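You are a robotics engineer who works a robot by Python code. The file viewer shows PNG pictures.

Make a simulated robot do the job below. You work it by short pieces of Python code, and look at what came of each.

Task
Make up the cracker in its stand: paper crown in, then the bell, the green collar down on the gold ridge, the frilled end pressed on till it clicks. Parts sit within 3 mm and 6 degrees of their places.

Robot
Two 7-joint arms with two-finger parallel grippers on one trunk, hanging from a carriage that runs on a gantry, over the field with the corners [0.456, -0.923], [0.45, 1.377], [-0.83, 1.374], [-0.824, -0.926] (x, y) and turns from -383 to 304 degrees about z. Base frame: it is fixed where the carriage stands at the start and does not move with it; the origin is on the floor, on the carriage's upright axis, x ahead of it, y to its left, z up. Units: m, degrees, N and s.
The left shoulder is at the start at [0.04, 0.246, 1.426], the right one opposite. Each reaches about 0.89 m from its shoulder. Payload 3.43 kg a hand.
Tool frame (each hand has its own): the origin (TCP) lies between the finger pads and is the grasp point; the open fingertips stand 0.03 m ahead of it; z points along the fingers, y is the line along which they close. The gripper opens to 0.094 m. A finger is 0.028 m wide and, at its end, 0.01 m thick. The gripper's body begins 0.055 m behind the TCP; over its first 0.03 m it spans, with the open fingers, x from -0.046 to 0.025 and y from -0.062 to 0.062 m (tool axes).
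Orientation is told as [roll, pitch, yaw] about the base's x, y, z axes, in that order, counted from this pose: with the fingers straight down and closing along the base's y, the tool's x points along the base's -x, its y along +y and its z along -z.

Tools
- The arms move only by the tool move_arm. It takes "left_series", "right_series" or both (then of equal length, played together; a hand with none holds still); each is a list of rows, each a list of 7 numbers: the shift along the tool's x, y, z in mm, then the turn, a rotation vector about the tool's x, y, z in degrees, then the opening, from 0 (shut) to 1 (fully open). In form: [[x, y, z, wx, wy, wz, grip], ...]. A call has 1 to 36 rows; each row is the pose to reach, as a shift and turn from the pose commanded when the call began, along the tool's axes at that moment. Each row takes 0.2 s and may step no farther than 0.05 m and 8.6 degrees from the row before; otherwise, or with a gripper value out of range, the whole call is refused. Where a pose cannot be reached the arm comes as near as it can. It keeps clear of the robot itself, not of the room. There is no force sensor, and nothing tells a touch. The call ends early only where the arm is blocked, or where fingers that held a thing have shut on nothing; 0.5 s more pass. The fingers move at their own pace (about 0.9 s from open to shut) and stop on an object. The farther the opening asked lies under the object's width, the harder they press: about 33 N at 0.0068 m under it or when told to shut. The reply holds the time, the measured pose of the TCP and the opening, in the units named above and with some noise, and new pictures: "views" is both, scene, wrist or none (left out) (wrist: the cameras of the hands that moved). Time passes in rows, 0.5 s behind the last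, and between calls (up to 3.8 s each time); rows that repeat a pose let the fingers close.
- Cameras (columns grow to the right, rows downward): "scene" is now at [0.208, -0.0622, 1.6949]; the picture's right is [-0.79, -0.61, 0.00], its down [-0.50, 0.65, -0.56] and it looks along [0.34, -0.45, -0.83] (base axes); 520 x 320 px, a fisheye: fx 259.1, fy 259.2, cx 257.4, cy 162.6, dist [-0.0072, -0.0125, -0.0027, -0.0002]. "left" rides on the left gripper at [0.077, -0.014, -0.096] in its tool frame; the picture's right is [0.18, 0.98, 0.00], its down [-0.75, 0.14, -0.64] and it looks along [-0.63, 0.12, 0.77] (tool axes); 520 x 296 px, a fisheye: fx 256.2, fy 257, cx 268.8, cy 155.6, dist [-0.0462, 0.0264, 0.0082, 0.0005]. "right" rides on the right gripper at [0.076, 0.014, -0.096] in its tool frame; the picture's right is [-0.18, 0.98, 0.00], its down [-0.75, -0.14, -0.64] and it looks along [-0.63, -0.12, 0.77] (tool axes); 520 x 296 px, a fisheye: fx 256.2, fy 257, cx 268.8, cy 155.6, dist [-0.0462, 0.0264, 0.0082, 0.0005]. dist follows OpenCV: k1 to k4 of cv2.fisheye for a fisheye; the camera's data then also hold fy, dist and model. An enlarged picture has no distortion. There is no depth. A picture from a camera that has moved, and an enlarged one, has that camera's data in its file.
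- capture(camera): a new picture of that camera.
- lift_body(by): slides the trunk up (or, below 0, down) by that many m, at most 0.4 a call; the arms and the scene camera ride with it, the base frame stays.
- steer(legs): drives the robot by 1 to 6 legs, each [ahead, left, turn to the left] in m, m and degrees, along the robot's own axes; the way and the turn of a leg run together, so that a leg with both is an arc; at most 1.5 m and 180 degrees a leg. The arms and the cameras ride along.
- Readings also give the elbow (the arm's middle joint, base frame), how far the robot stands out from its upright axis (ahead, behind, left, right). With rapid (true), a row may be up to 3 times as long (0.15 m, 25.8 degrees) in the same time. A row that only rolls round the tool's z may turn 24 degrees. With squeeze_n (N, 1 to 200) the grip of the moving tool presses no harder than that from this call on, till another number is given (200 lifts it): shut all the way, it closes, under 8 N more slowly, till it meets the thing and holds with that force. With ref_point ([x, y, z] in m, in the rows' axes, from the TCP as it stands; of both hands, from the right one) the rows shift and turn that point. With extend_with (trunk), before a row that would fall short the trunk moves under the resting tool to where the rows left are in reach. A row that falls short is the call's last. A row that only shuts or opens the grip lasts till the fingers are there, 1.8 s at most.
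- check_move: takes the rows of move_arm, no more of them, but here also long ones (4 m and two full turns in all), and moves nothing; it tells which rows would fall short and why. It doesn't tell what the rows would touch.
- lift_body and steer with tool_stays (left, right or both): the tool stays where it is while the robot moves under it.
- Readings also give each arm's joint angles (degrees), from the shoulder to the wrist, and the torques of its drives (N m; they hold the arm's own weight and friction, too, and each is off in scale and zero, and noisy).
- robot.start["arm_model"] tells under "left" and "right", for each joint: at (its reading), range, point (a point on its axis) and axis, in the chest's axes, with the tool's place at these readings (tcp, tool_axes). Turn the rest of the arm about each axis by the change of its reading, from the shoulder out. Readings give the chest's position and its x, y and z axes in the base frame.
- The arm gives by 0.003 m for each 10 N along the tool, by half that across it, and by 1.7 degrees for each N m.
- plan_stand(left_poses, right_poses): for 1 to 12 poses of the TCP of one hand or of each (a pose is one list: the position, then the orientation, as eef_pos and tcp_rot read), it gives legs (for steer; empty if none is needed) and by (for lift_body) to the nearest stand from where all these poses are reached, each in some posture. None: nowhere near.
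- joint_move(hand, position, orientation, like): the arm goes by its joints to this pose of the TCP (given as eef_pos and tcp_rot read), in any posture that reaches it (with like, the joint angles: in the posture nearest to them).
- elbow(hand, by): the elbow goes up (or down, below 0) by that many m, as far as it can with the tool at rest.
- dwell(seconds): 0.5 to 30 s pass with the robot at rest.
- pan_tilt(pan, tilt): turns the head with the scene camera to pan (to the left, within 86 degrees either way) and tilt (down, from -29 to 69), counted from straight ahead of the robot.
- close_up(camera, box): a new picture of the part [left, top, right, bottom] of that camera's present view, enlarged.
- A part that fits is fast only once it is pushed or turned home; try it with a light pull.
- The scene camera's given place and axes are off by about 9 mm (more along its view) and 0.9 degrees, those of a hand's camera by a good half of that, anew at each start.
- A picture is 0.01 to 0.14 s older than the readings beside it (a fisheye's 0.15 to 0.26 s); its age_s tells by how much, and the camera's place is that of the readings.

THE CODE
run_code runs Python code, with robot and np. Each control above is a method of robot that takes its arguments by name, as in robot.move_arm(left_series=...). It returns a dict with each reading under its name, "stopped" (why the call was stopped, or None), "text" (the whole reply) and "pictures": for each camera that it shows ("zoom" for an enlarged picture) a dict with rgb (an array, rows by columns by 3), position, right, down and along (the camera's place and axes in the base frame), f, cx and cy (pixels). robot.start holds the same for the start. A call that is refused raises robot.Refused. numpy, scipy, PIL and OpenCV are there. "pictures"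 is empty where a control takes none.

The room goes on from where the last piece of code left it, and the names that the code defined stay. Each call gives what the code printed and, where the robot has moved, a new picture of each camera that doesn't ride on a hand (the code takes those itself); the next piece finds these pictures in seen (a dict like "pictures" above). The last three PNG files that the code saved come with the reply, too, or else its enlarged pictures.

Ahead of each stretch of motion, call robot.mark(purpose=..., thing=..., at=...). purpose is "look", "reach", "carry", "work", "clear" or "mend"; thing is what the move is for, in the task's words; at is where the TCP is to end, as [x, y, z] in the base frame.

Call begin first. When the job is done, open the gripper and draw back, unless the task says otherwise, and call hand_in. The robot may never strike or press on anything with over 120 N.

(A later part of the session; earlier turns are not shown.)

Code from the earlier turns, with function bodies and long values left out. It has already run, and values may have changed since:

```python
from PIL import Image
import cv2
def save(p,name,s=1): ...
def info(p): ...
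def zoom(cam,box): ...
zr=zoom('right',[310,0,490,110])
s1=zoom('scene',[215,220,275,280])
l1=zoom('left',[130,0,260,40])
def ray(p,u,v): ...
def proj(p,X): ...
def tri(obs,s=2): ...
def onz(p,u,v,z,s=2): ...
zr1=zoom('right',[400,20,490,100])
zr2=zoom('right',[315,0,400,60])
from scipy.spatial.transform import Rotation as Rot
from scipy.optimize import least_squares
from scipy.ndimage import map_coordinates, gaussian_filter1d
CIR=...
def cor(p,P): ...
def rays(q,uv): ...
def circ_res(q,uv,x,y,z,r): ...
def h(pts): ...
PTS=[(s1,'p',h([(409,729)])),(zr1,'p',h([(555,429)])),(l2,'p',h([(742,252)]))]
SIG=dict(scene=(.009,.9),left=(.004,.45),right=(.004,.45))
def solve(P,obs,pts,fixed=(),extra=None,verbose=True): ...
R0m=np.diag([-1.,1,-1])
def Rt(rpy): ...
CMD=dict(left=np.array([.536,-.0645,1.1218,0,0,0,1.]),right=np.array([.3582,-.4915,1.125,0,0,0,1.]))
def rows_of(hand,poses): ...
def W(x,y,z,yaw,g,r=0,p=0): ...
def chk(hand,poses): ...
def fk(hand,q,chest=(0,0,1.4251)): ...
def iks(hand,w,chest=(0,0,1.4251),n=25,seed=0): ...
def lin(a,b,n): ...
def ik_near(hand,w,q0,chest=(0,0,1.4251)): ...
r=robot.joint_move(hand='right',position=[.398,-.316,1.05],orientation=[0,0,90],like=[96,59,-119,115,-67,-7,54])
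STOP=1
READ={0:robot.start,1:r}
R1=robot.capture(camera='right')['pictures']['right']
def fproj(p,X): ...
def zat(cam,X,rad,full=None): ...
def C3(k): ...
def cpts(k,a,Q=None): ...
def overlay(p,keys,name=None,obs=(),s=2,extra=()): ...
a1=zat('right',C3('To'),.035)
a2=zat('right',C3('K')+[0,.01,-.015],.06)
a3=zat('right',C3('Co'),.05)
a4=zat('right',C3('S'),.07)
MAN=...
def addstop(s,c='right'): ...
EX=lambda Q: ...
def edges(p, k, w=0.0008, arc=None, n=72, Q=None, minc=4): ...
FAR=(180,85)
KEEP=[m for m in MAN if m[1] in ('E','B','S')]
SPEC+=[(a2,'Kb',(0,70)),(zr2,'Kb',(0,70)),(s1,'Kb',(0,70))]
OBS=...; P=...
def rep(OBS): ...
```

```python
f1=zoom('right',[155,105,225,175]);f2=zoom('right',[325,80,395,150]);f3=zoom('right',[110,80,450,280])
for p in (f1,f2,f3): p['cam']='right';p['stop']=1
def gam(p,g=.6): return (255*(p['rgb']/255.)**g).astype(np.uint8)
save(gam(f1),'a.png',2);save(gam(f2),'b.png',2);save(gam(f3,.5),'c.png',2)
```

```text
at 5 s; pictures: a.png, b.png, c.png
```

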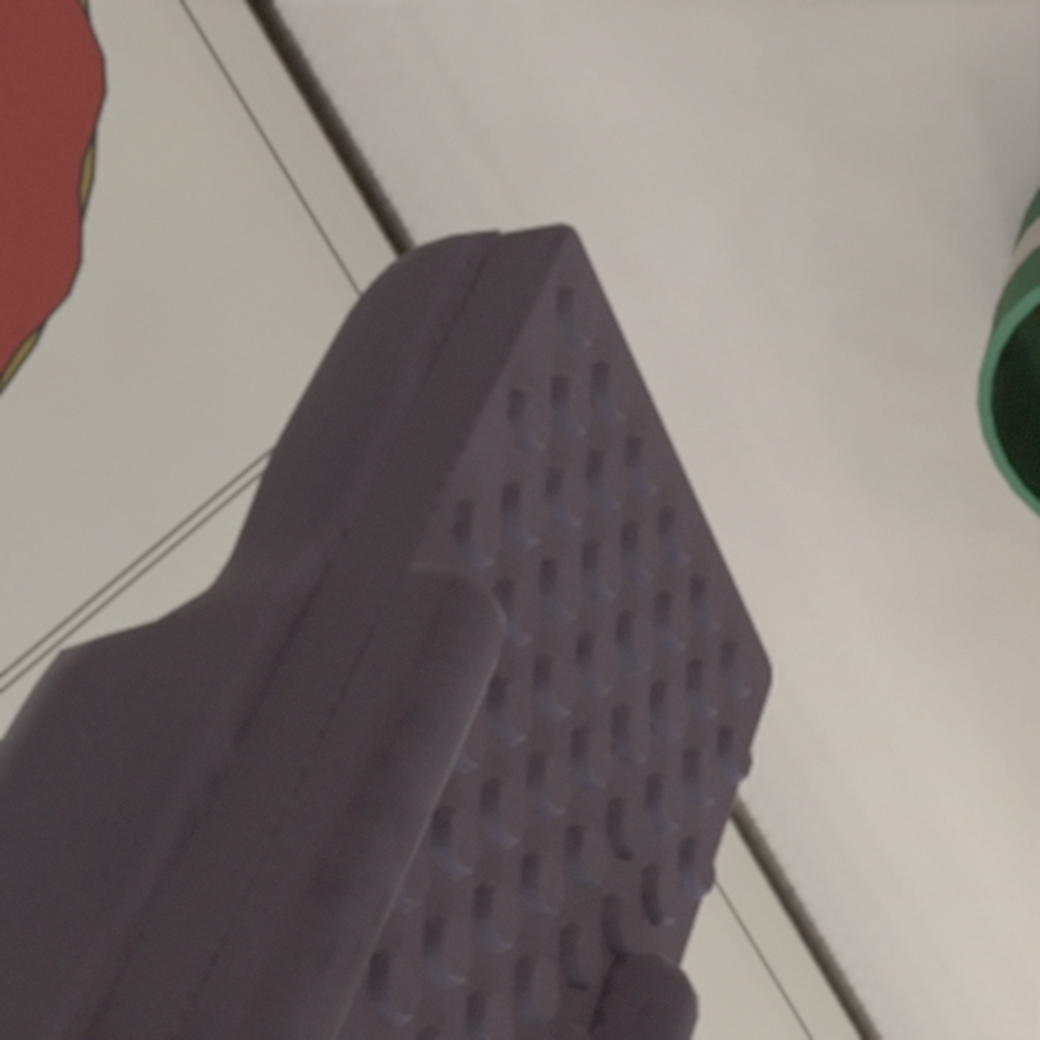

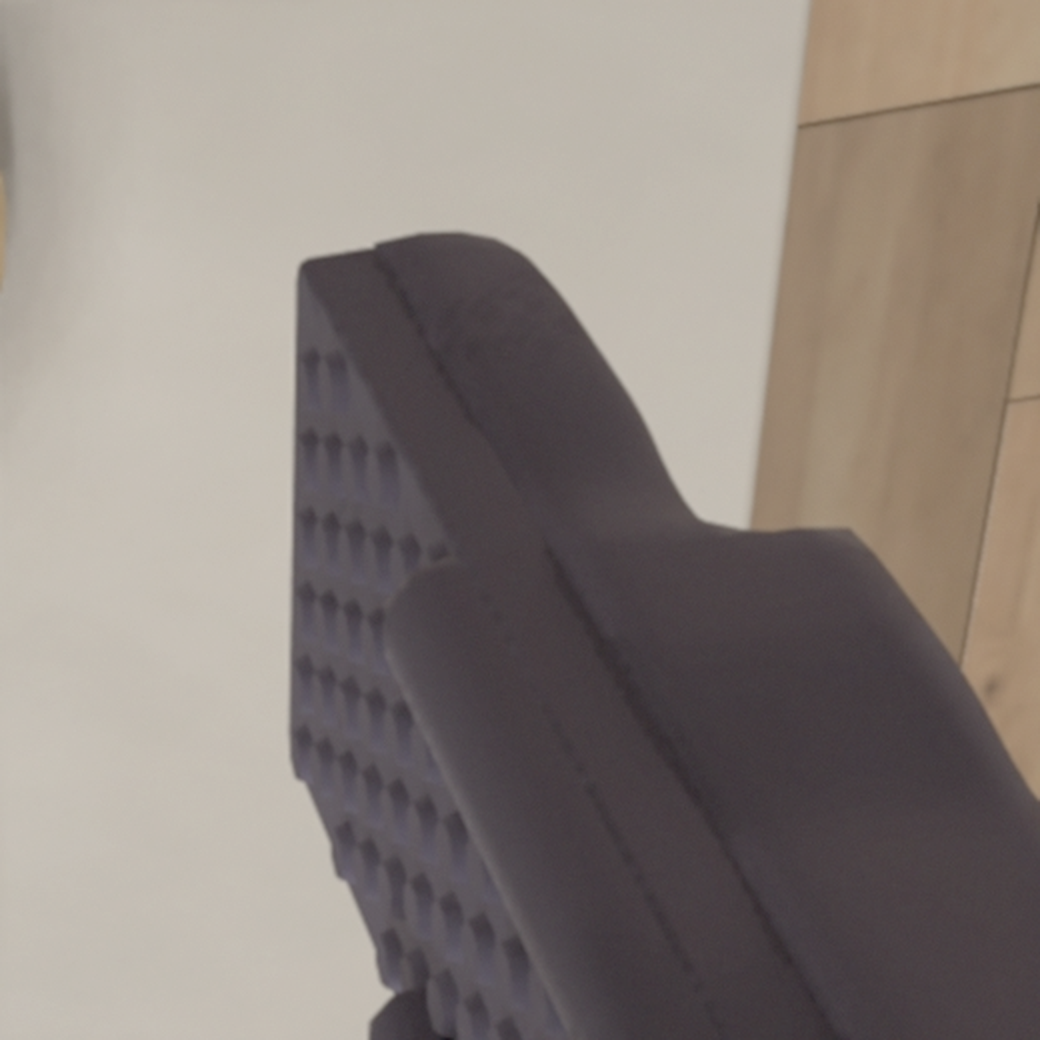

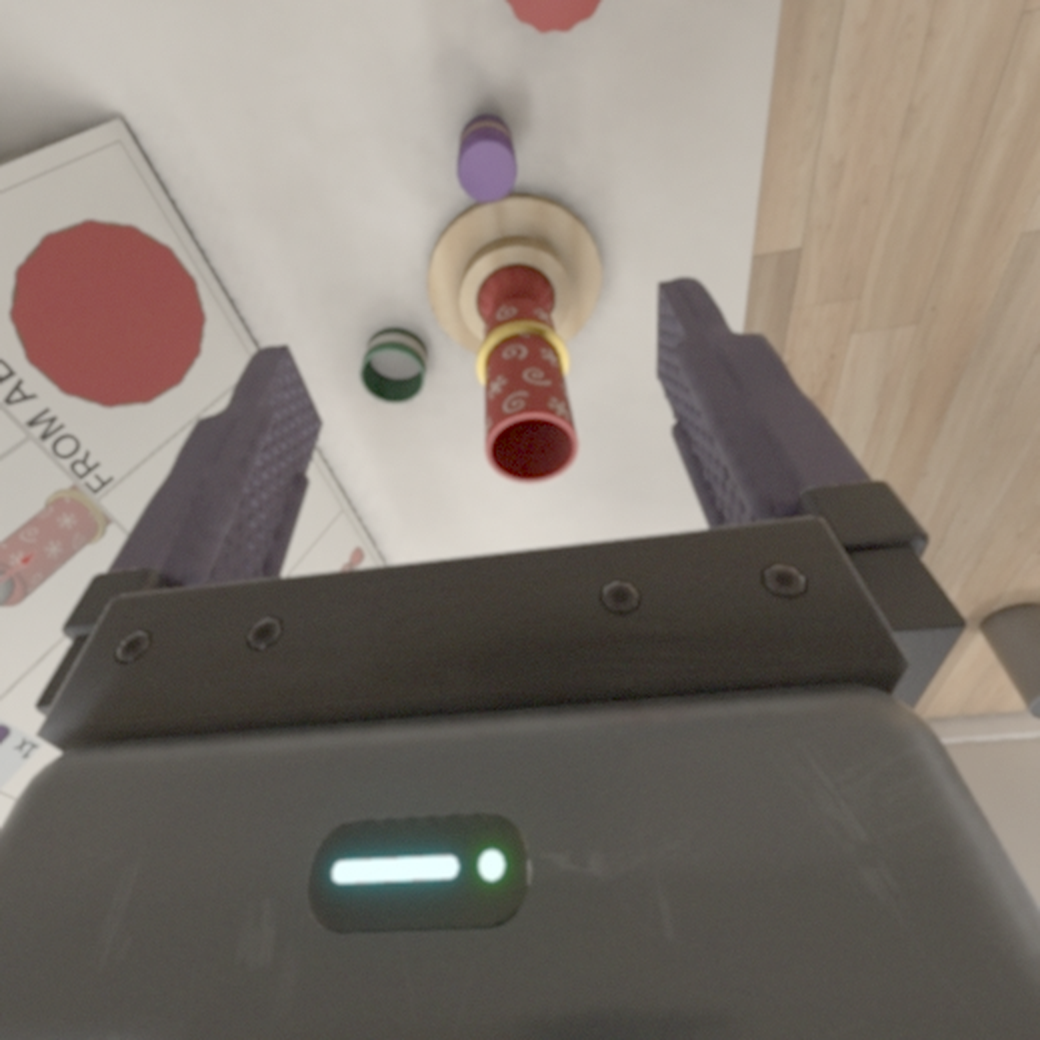

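```python
NOM=dict(position=np.array([.076,.014,-.096]),right=np.array([-.1843,.9829,0]),down=np.array([-.7537,-.1413,-.6418]),along=np.array([-.6308,-.1183,.7669]))
def tv(p):
    t=dict(p);t.update(NOM);t['stop']='t';return t
def tz_(p,uv,z,Q=None,ax=2):
    q=cor(tv(p),Q or P);d=rays(q,uv);return q['position']+d*((z-q['position'][ax])/d[:,ax])[:,None]
print(tz_(f1,h([(573,222),(774,668)]),.03),tz_(f2,h([(300,261),(290,742)]),.03))
print(tz_(f3,h([(133,647),(265,633),(620,597),(785,580)]),.025,ax=0))
P.update(fw=.013,fy=.048,fz=.03,wx=.025,wz=-.06,wa=.043,wb=.023)
TP=[(tv(f1),h([(573,222)]),lambda Q:[Q['fw'],-Q['fy'],Q['fz']]),(tv(f1),h([(774,668)]),lambda Q:[-Q['fw'],-Q['fy'],Q['fz']]),
(tv(f2),h([(300,261)]),lambda Q:[Q['fw'],Q['fy'],Q['fz']]),(tv(f2),h([(290,742)]),lambda Q:[-Q['fw'],Q['fy'],Q['fz']]),
(tv(f3),h([(133,647)]),lambda Q:[Q['wx'],-Q['wa'],Q['wz']]),(tv(f3),h([(265,633)]),lambda Q:[Q['wx'],-Q['wb'],Q['wz']]),
(tv(f3),h([(620,597)]),lambda Q:[Q['wx'],Q['wb'],Q['wz']]),(tv(f3),h([(785,580)]),lambda Q:[Q['wx'],Q['wa'],Q['wz']])]
def EX(Q):
    o=[(Q['tx']-Q['sx'])/.0007,(Q['ty']-Q['sy'])/.0007,(Q['fz']-.03)/.001,(Q['fy']-.048)/.001]
    q0=cor(TP[0][0],Q)
    for p,uv,fn in TP:
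        q=dict(q0,f=p['f'],cx=p['cx'],cy=p['cy']);d=rays(q,uv)[0];X=np.array(fn(Q))-q['position'];o+=list((X/np.linalg.norm(X)-d/np.linalg.norm(d))/.002)
    return o
P=solve(P,OBS+KEEP,PTS,extra=EX);print(np.round(EX(P),1))
```

```text
[[ 0.0136 -0.047   0.03  ]
 [-0.0128 -0.0469  0.03  ]] [[ 0.0134  0.0468  0.03  ]
 [-0.0131  0.0467  0.03  ]]
[[ 0.025  -0.0381 -0.0629]
 [ 0.025  -0.0209 -0.0629]
 [ 0.025   0.0207 -0.063 ]
 [ 0.025   0.0379 -0.063 ]]
cost 97.7 tx=389.8±0.4 ty=-233.7±1.0 tz=965.0±1.5 tro=20.0±0.1 tri=17.8±0.1 sx=389.6±0.5 sy=-233.5±0.9 sz=810.0±2.0 sr=54.5±0.2 s2z=825.0±100.0 s2r=33.0±100.0 cx=478.7±0.7 cy=-193.2±1.2 cz=828.9±2.0 cro=22.2±0.1 cri=20.6±0.1 kx=393.2±0.5 ky=-317.3±0.6 kz=852.6±1.9 kr=14.9±0.1 ex=353.3±0.5 ey=-390.9±0.4 ez=864.4±1.9 er=23.5±0.2 bx=394.2±0.6 by=-151.8±1.3 bz=803.7±2.1 br=21.9±0.1 px=393.4±0.7 py=-151.7±1.3 pz=830.2±2.0 table=799.2±2.1 scene0=1.9±1.8 scene1=-5.2±2.3 scene2=-11.7±3.1 scene3=1.0±2.6 scene4=-23.8±2.3 scene5=20.1±2.4 left0=-2.7±2.1 left1=-6.5±1.8 left2=3.5±1.8 left3=4.5±4.7 left4=-4.6±4.2 left5=-11.9±3.6 right0=-0.0±0.3 right1=-1.0±0.7 right2=-7.5±1.1 right3=1.9±1.3 right4=-5.2±2.0 right5=-3.0±1.8 kb=799.9±2.1 fw=13.3±0.2 fy=47.0±0.3 fz=30.0±0.9 wx=24.9±0.9 wz=-63.3±1.2 wa=38.1±0.6 wb=20.8±0.4
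[ 0.3 -0.2  0.  -1.  -0.  -0.  -0.  -0.1 -0.1 -0.1  0.1 -0.   0.1  0.2  0.2  0.1  0.1 -0.1 -0.  -0.2  0.1 -0.2  0.1  0.1  0.1  0.  -0.1  0.1]
at 5 s; pictures: none, as the robot has not moved
```

```python
addstop('t')
def tool_of(p,Q=None):
    q=cor(p,Q or P);t=cor(tv(p),Q or P)
    M=lambda c:np.stack([c['right'],c['down'],c['along']],1)
    R=M(q)@M(t).T;return q['position']-R@t['position'],R
def show_tool(p):
    t,R=tool_of(p);print('tool',t,Rot.from_matrix(R@R0m).as_euler('xyz',degrees=True).round(2),'cmd',CMD['right'][:6],'diff mm',((t-CMD['right'][:3])*1000).round(1))
def path(hand,wps,v=.03,w=8.3,sm=2.0):
    pts=[CMD[hand]]+list(wps);vs=v if np.ndim(v) else [v]*len(wps);T=[0]
    for a,b,vv in zip(pts,pts[1:],vs): T.append(T[-1]+max(np.linalg.norm(b[:3]-a[:3])/vv,np.linalg.norm(b[3:6]-a[3:6])/w,.2))
    n=int(np.ceil(T[-1]+sm));T=np.array(T)*(n-sm)/T[-1];A=np.array(pts)
    return [np.array([np.interp(k-np.linspace(0,sm,21),T,A[:,j]).mean() for j in range(7)]) for k in range(1,n+1)]
def go(poses,hand='right',**kw):
    global STOP
    rows=rows_of(hand,poses);c=robot.check_move(**{hand+'_series':rows})['text']
    if 'fall short' in c and 'no row' not in c.lower(): raise Exception(c)
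    r=robot.move_arm(**{hand+'_series':rows},**kw);CMD[hand]=poses[-1].copy();STOP+=1;READ[STOP]=r
    print('stop',STOP,r['stopped'],{k[6:]:r[k] for k in r if k.startswith(hand)});
    if 'short' in r['text'] or r['stopped']: print(r['text'])
    return r
def withg(w,g): w=w.copy();w[6]=g;return w
def cap(cam='right'):
    p=robot.capture(camera=cam)['pictures'][cam];p['cam']=cam;p['stop']=STOP;return p
show_tool(a1)
CMD['right'][:3]=tool_of(a1)[0]
tg=W(P['kx'],P['ky'],.866,90,.52)
ps=path('right',[W(P['kx'],P['ky'],.92,90,.52),tg],v=[.035,.022]);print(len(ps));chk('right',ps)
r=go(ps+[withg(tg,0)],squeeze_n=8)
p=cap();save(p,'a.png',2);show_tool(p)
k2=zat('right',[P['kx'],P['ky'],.84],.04);overlay(k2,['K','Kb'],'b.png')
```

```text
tool [ 0.3985 -0.3182  1.0506] [-0.17 -0.18 89.98] cmd [ 0.398 -0.316  1.05   0.     0.    90.   ] diff mm [ 0.5 -2.2  0.6]
9
every row is in reach
stop 2 None {'eef_pos': [0.3936, -0.3161, 0.8639], 'tcp_rot': [0.3, -0.1, 90.1], 'grip_width': 0.0293, 'joint angles': [71.4, 47.5, -121.1, 92.0, -45.5, -13.7, 42.4], 'joint torques': [15.62, 3.1, 8.18, 2.2, -0.03, 0.02, 0.06], 'elbow': [0.2708, -0.4784, 1.3302], "joints allow a turn about the tool's z of": [140.0, -220.0]}
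tool [ 0.3936 -0.3177  0.8642] [ 0.25 -0.02 90.04] cmd [ 0.3932 -0.3173  0.866   0.      0.     90.    ] diff mm [ 0.4 -0.4 -1.8]
at 10 s; pictures: scene, a.png, b.png
```

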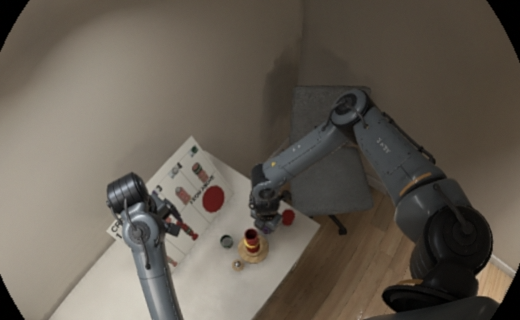

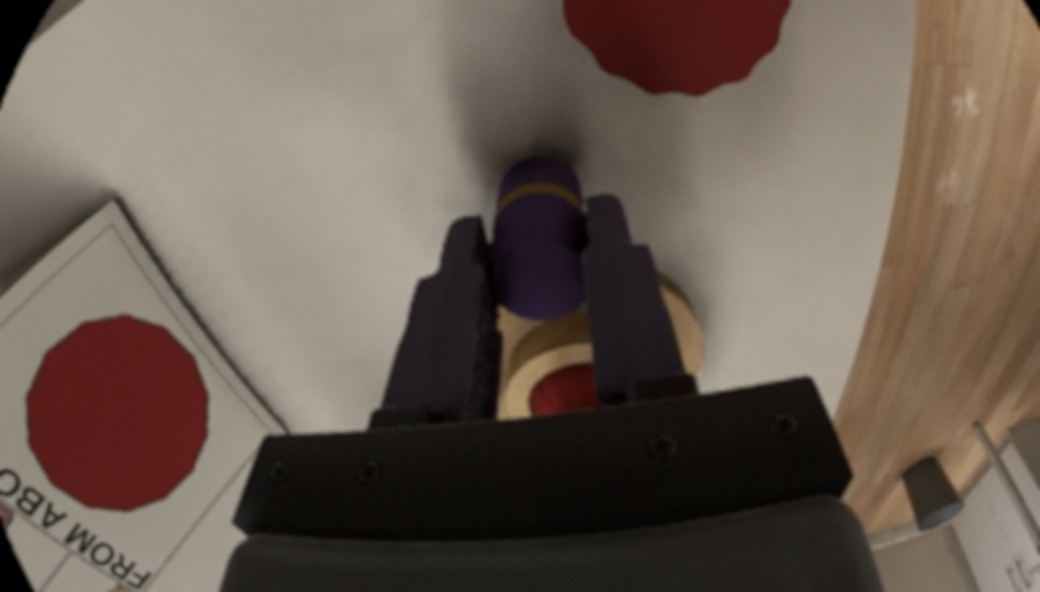

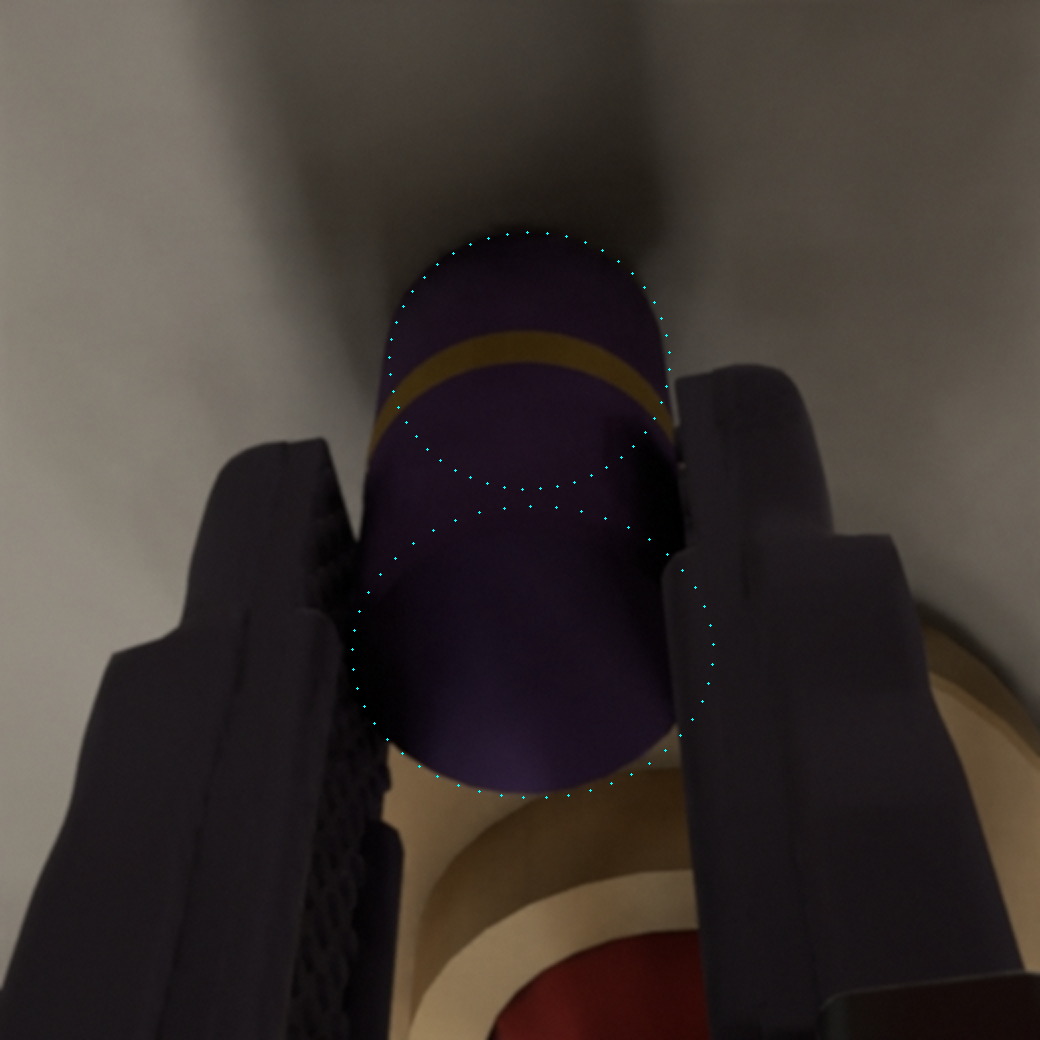

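```python
e2=zoom('right',[275,0,405,55]);e2['cam']='right';e2['stop']=2;overlay(e2,['E'],'a.png')
TX,TY=P['tx'],P['ty']
A=[W(P['kx'],P['ky'],.95,90,0),W(P['kx'],P['ky']+.025,1.048,135,0),W(TX,TY,1.048,180,0),W(TX,TY,1.04,180,0)]
B=[W(TX,TY,1.0,180,0),W(TX,TY,1.03,190,0),W(.392,-.19,1.03,230,0),W(.394,-.152,1.02,268,0),W(.394,-.152,.96,268,0),W(.394,-.152,.9,268,0),W(.394,-.152,.843,268,0),W(.394,-.152,.93,268,0),W(.394,-.152,1.02,268,0),W(TX,TY,1.02,240,0),W(TX,TY,1.0,240,0),W(TX,TY,1.02,240,0),W(.479,-.193,1.0,204,0),W(.479,-.193,.92,204,0),W(.479,-.193,.84,204,0)]
chk('right',A+B)
```

```text
every row is in reach
at 10 s; pictures: scene, a.png
```

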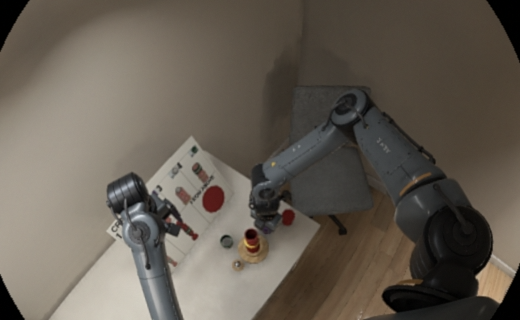

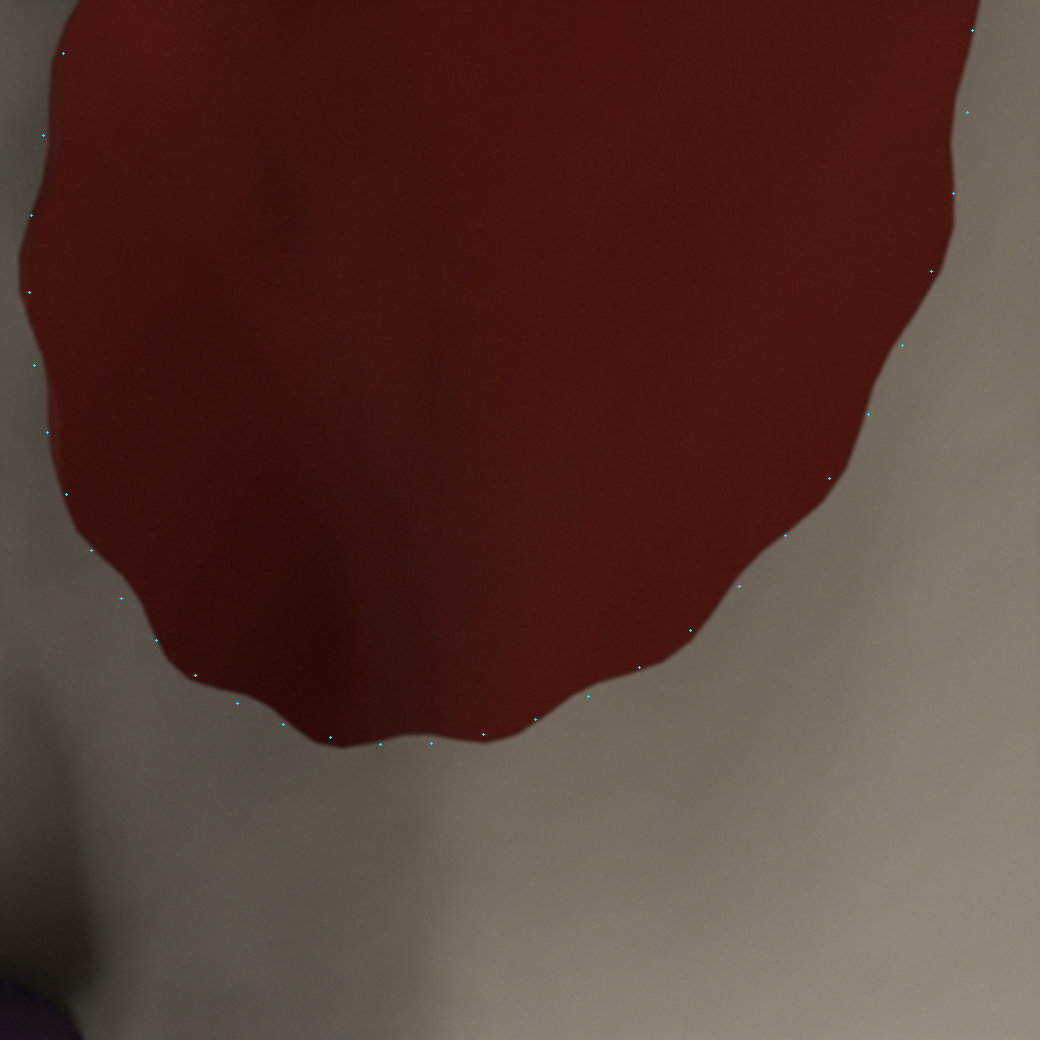

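```python
robot.mark(purpose='carry',thing='paper crown',at=[TX,TY,1.0])
ps=path('right',[W(P['kx'],P['ky'],.95,90,0),W(P['kx'],P['ky']+.025,1.048,135,0),W(TX,TY,1.043,180,0)],v=.03);print(len(ps))
r=go(ps)
p=cap();save(p,'a.png',2);show_tool(p)
t3=zat('right',C3('To')+[0,0,.01],.045);overlay(t3,['To','Ti'],'b.png')
```

```text
16
stop 3 None {'eef_pos': [0.3888, -0.2308, 1.0422], 'tcp_rot': [0.1, -0.1, -179.8], 'grip_width': 0.0293, 'joint angles': [96.1, 45.4, -121.2, 117.7, -64.0, -8.2, -20.9], 'joint torques': [15.72, -0.13, 9.25, 0.98, 0.14, -0.05, 0.04], 'elbow': [0.2962, -0.467, 1.4351], "joints allow a turn about the tool's z of": [190.0, -150.0]}
tool [ 0.3901 -0.2322  1.0426] [   0.01   -0.03 -179.81] cmd [  0.3898  -0.2337   1.043    0.       0.     180.    ] diff mm [ 0.3  1.5 -0.4]
at 13 s; pictures: scene, a.png, b.png
```

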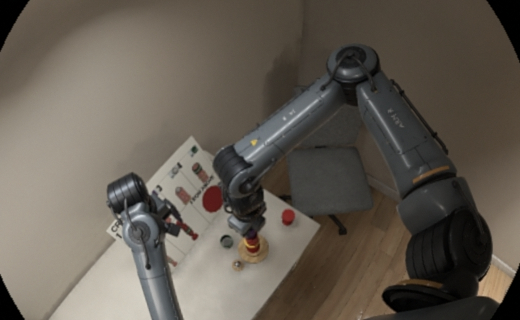

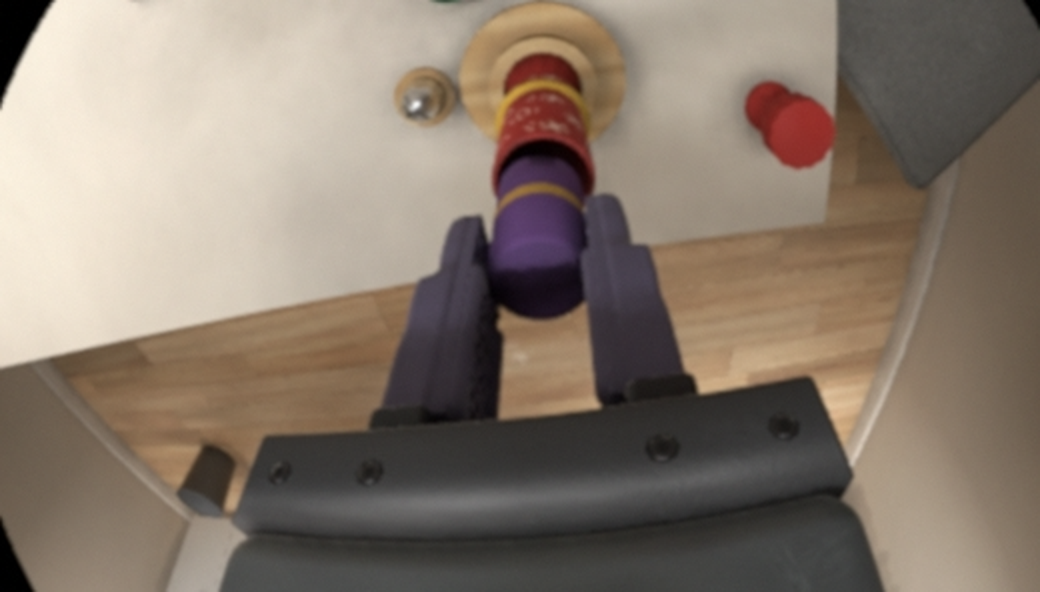

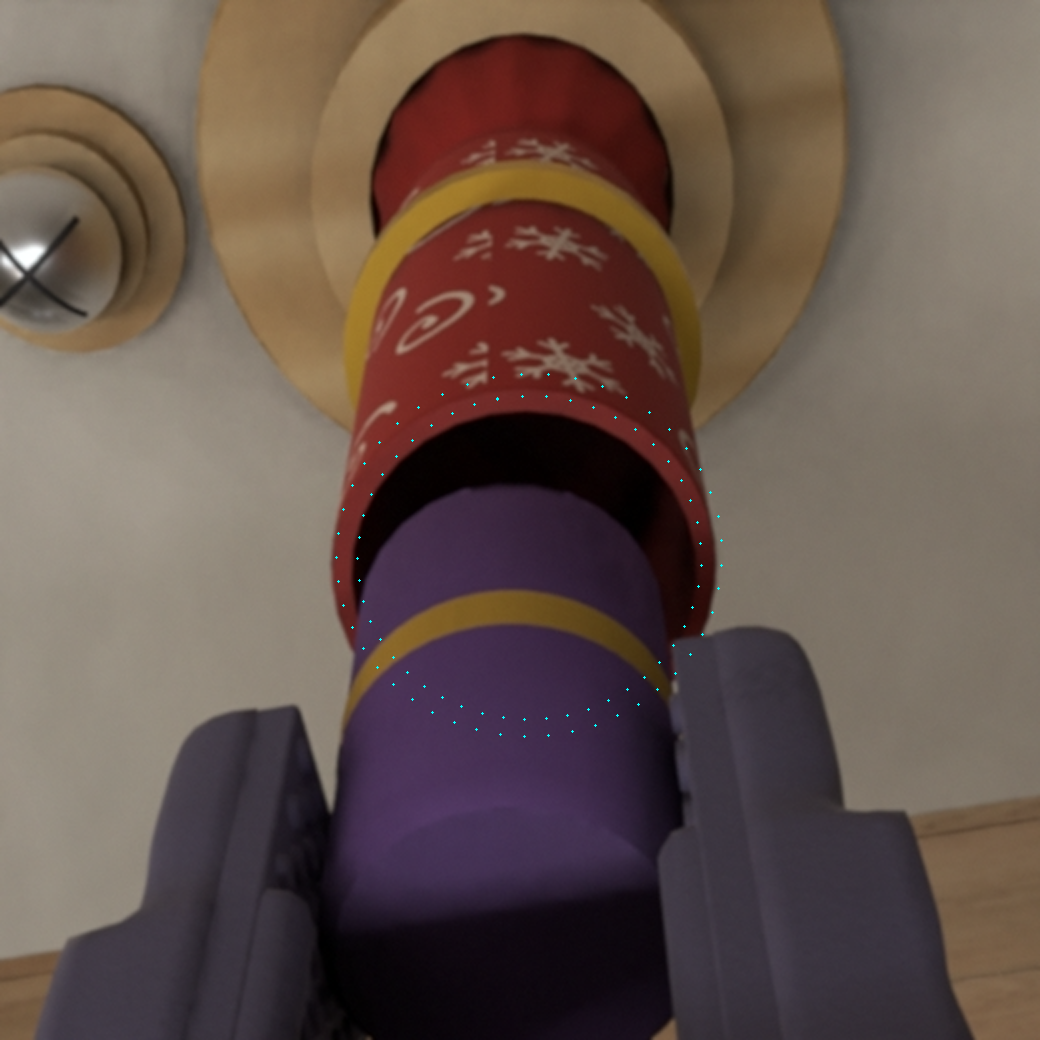

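```python
b3=zat('right',[P['bx'],P['by'],.81],.035);e3=zat('right',[P['ex'],P['ey'],.835],.05);s3=zat('right',C3('S'),.065)
overlay(b3,['B'],'a.png',extra=[np.array([[P['px'],P['py'],P['pz']]])]);overlay(e3,['E'],'b.png');overlay(s3,['S','To'],'c.png')
for s in READ: 
    r=READ[s];print(s,r['right_eef_pos'],r['chest position'],r['robot x, y, heading'],r['left_eef_pos'])
for p in (zr,a1,k2,t3): print(tool_of(p)[0])
```

```text
0 [0.3582, -0.4917, 1.125] [0.0001, 0.0004, 1.4251] [-0.0008, -0.0001, 0.2] [0.536, -0.0641, 1.1218]
1 [0.3985, -0.3162, 1.0495] [-0.0005, 0.0013, 1.4227] [-0.0008, -0.0001, 0.2] [0.5359, -0.0642, 1.1218]
2 [0.3936, -0.3161, 0.8639] [0.0008, -0.0003, 1.4249] [-0.0008, -0.0001, 0.2] [0.536, -0.0641, 1.1217]
3 [0.3888, -0.2308, 1.0422] [0.0009, -0.0003, 1.4244] [-0.0008, -0.0001, 0.2] [0.5361, -0.064, 1.1219]
[ 0.3578 -0.4925  1.1257]
[ 0.3985 -0.3182  1.0506]
[ 0.3936 -0.3177  0.8642]
[ 0.3901 -0.2322  1.0426]
at 13 s; pictures: a.png, b.png, c.png
```

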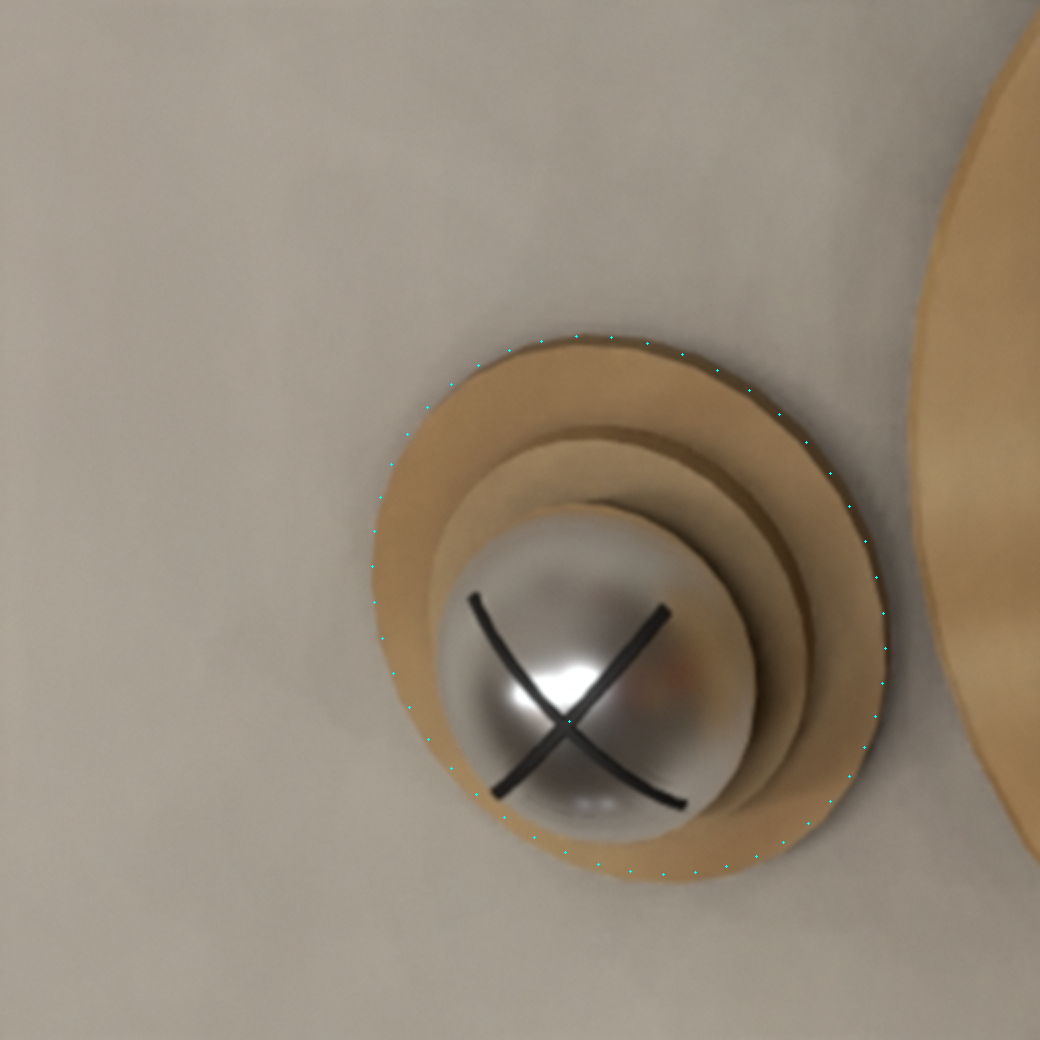

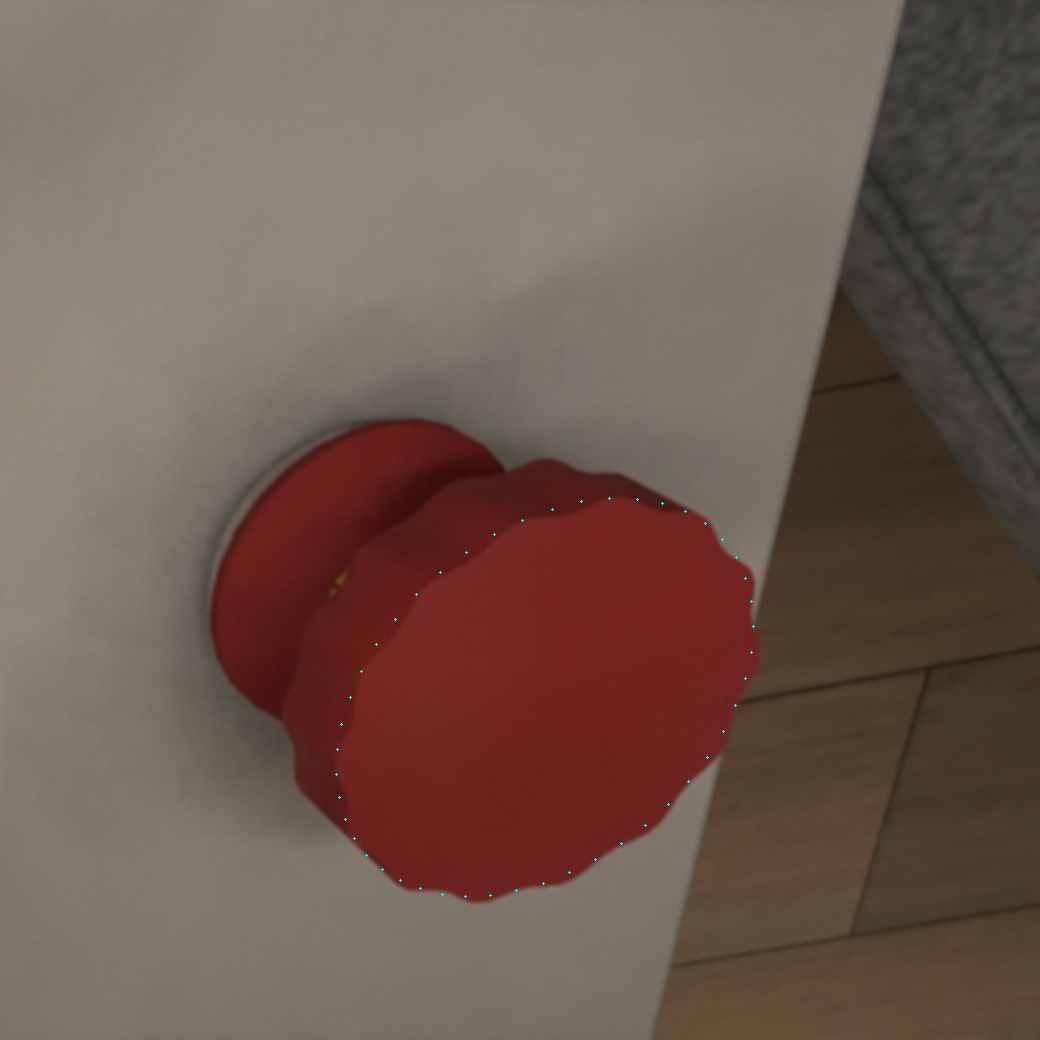

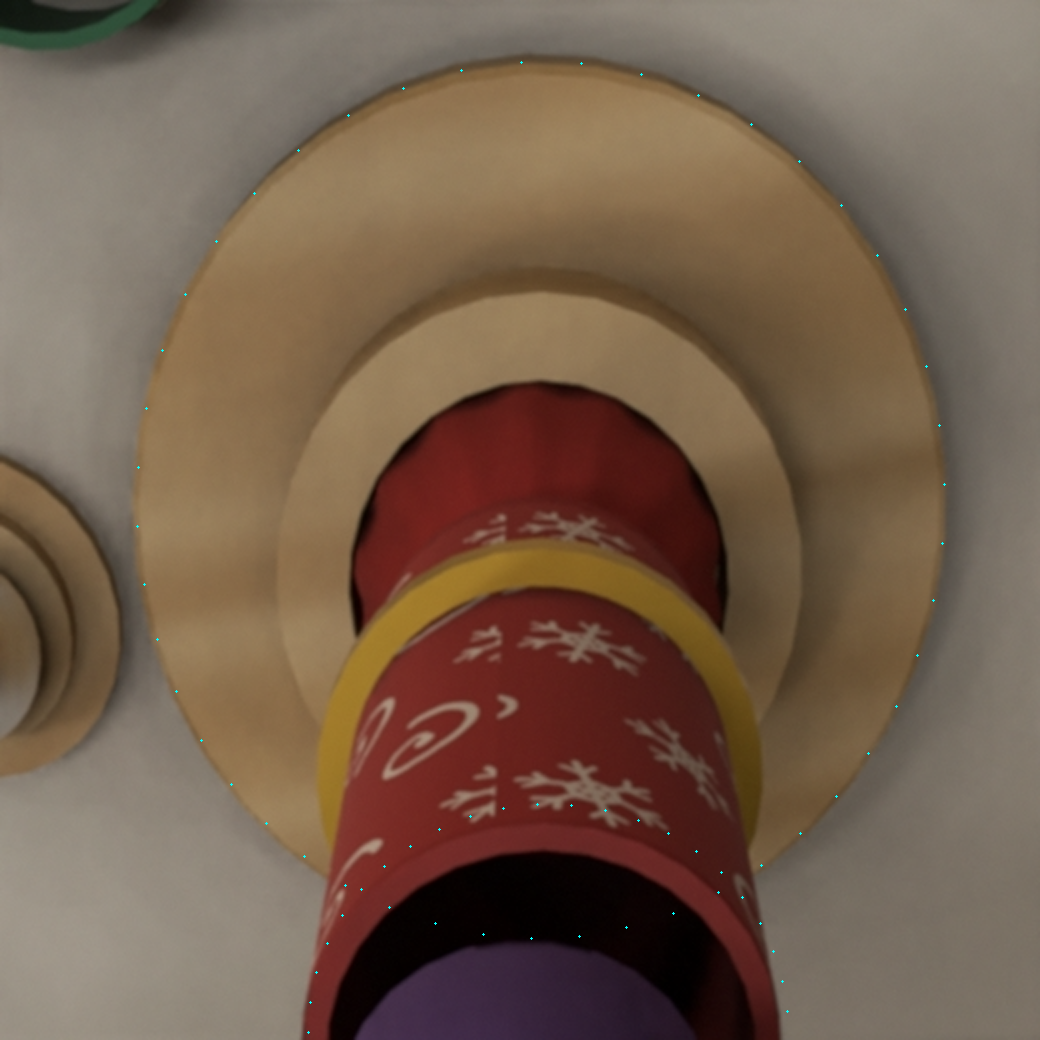

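```python
import inspect
addstop(2);addstop(3)
def solve(P,obs,pts,fixed=(),extra=None,verbose=True):
    names=[k for k in P if k not in fixed];P0=dict(P)
    def f(x):
        Q=dict(P0);Q.update(zip(names,x));out=[];cache={}
        def cq(p):
            key=(p['cam'],p['stop'])
            if key not in cache: cache[key]=cor(p,Q)
            return dict(cache[key],f=p['f'],cx=p['cx'],cy=p['cy'])
        for p,c,uv in obs:
            if len(uv)==0: continue
            r=circ_res(cq(p),uv,*[Q[k] for k in CIR[c]])/(0.0003 if p['cam']=='scene' else 0.0005)/(5 if c=='E' else 2 if c in('S','K','B','Kb') else 1)
            r=np.sign(r)*np.sqrt(4*np.log1p(r*r/4)) if len(uv)>8 else r
            out.append(r*min(1,np.sqrt(8/len(uv))))
        for p,c,uv in pts:
            q=cq(p);d=rays(q,uv)[0];d/=np.linalg.norm(d);X=np.array([Q[c+k] for k in 'xyz'])-q['position']
            out.append((X/np.linalg.norm(X)-d)/0.0006)
        for c,(a,b) in SIG.items():
            out.append([Q[f'{c}{k}']/(a if k<3 else np.radians(b)) for k in range(6)])
        out.append([Q[k]/((.0003 if int(k[-1])<3 else .0003) if k[1]=='t' else (.0006 if int(k[-1])<3 else .0017)) for k in names if k[0]=='v'])
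        if extra: out.append(extra(Q))
        out.append((x-x0)/.1)
        return np.concatenate(out)
    x0=np.array([P[k] for k in names])
    s=least_squares(f,x0,x_scale=.001,max_nfev=12)
    Q=dict(P0);Q.update(zip(names,s.x));sd=np.sqrt(np.diag(np.linalg.inv(s.jac.T@s.jac)))
    if verbose: print('cost',round(s.cost,1),' '.join(f'{k}={Q[k]*1000:.1f}±{e*1000:.1f}' for k,e in zip(names,sd) if k[0]!='v' and k[:4] not in('scen','left')));print(np.array([Q[k]*1000 for k in Q if k[0]=='v']).reshape(-1,6).round(1))
    return Q
M3=[(t3,'To',h([(527,390),(332,570),(716,565)])),(t3,'Ti',h([(527,412),(353,570),(695,565)]))]
KEEP+=[(b3,'B',h([(372,575),(675,882),(595,346),(885,655)]))];PTS+=[(b3,'p',h([(566,724)]))]
P=solve(P,OBS+KEEP+M3,PTS,extra=EX,verbose=False)
SPEC+=[(t3,'To',(0,100)),(t3,'Ti',(0,90)),(s3,'S',(100,25)),(s3,'S',(-100,25)),(e3,'E',FAR),(e2,'E',(180,100))]
OBS=[edges(p,k,arc=a,w=.0008 if k[0] in 'TC' else .0015) for p,k,a in SPEC]
P=solve(P,OBS+KEEP,PTS,extra=EX);rep(OBS)
show_tool(t3)
def fitc(p,uv,x0,free,prior=None):
    q=cor(p,P);x0=np.array(x0,float)
    def f(v):
        x=x0.copy();x[free]=v;return circ_res(q,uv,*x)/.0005
    s=least_squares(f,x0[free],x_scale=.001,loss='soft_l1');x=x0.copy();x[free]=s.x;return x,round(float(np.median(abs(s.fun))),2)
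print('crown bottom in tool',fitc(tv(t3),h([(515,485),(410,521),(610,521),(372,575),(648,565)]),[0,0,.0645,.0149],[0,1]))
t,R=tool_of(t3);print('tube in tool',R.T@(C3('To')-t))
```

```text
cost 108.4 tx=389.3±0.4 ty=-233.6±0.6 tz=965.8±1.4 tro=20.0±0.1 tri=17.8±0.1 sx=389.4±0.5 sy=-233.4±0.7 sz=810.7±1.8 sr=54.5±0.2 s2z=825.0±100.0 s2r=33.0±100.0 cx=478.5±0.7 cy=-193.0±0.9 cz=829.6±1.7 cro=22.2±0.1 cri=20.6±0.1 kx=392.9±0.5 ky=-317.2±0.5 kz=853.6±1.7 kr=14.8±0.2 ex=353.2±0.5 ey=-391.1±0.5 ez=865.2±1.8 er=23.5±0.4 bx=393.9±0.6 by=-151.8±0.9 bz=804.2±1.9 br=21.9±0.1 px=393.4±0.6 py=-151.6±0.9 pz=830.5±1.7 table=800.0±1.8 right0=0.5±0.4 right1=-1.2±0.7 right2=-8.2±1.1 right3=0.4±1.4 right4=-6.8±2.0 right5=-3.7±1.8 kb=800.7±1.9 fw=13.4±0.2 fy=47.3±0.3 fz=30.1±0.9 wx=24.1±0.9 wz=-63.0±1.2 wa=38.9±0.6 wb=21.3±0.4
[[-0.2  0.1 -0.2 -0.5  2.6 -1.4]
 [ 0.6  0.6  0.1  1.4 -1.9  1.6]
 [-0.2 -0.  -0.   0.  -0.   0. ]
 [-0.1  0.1  0.1 -0.1 -0.1 -0. ]
 [ 0.4 -0.8 -0.1 -1.  -0.  -0.5]]
s0 To n65 0.08 | s0 Ti n72 0.03 | s0 Co n72 0.04 | s0 Ci n60 0.06 | s0 Cb n52 0.05 | s0 K n72 0.04 | s0 B n70 0.18 | s0 S n72 0.32 | s0 S n72 0.53 | r0 To n70 0.13 | r0 Ti n72 0.15 | r0 Co n69 0.62 | r0 Ci n41 0.68 | r0 Cb n67 0.05 | r0 K n72 0.22 | r0 S n72 0.76 | r0 S n72 0.44 | l0 Co n72 0.09 | l0 Ci n71 0.13 | l0 Cb n72 0.10 | r1 To n70 0.14 | r1 Ti n72 0.13 | r1 K n70 0.22 | r1 Co n71 0.11 | r1 Ci n72 0.08 | r1 Cb n69 0.08 | r1 Cbo n72 0.09 | r1 S n72 0.95 | r1 S n72 0.36 | r1 Kb n63 0.24 | r0 Kb n65 0.31 | s0 Kb n72 0.09 | r3 To n56 0.27 | r3 Ti n72 0.15 | r3 S n72 0.50 | r3 S n72 1.09 | r3 E n66 0.86 | r2 E n48 2.95
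tool [ 0.3905 -0.2328  1.0423] [  -0.02   -0.09 -179.78] cmd [  0.3898  -0.2337   1.043    0.       0.     180.    ] diff mm [ 0.7  0.8 -0.7]
crown bottom in tool (array([-0.0005, -0.0004,  0.0645,  0.0149]), 0.66)
tube in tool [-0.0011  0.0008  0.0765]
at 13 s; pictures: none, as the robot has not moved
```

```python
c=CMD['right'].copy();w1=c+[-.0006,-.0011,-.006,0,0,0,0];w2=c+[-.0006,-.0011,-.043,0,0,0,0]
r=go(path('right',[w1,w2],v=.012)+[withg(w2,.46)])
p=cap();save(p,'a.png',2);show_tool(p)
t4=zat('right',C3('To'),.035);overlay(t4,['To','Ti'],'b.png')
```

```text
stop 4 None {'eef_pos': [0.3879, -0.2317, 0.9998], 'tcp_rot': [0.1, -0.1, -179.9], 'grip_width': 0.0432, 'joint angles': [90.7, 43.8, -122.6, 113.4, -59.9, -11.6, -23.9], 'joint torques': [16.48, 0.58, 9.31, 1.98, 0.04, 0.05, 0.06], 'elbow': [0.304, -0.463, 1.4113], "joints allow a turn about the tool's z of": [200.0, -150.0]}
tool [ 0.3895 -0.2334  1.0001] [  -0.07   -0.16 -180.  ] cmd [  0.3892  -0.2348   1.       0.       0.     180.    ] diff mm [0.3 1.4 0.1]
at 15 s; pictures: scene, a.png, b.png
```

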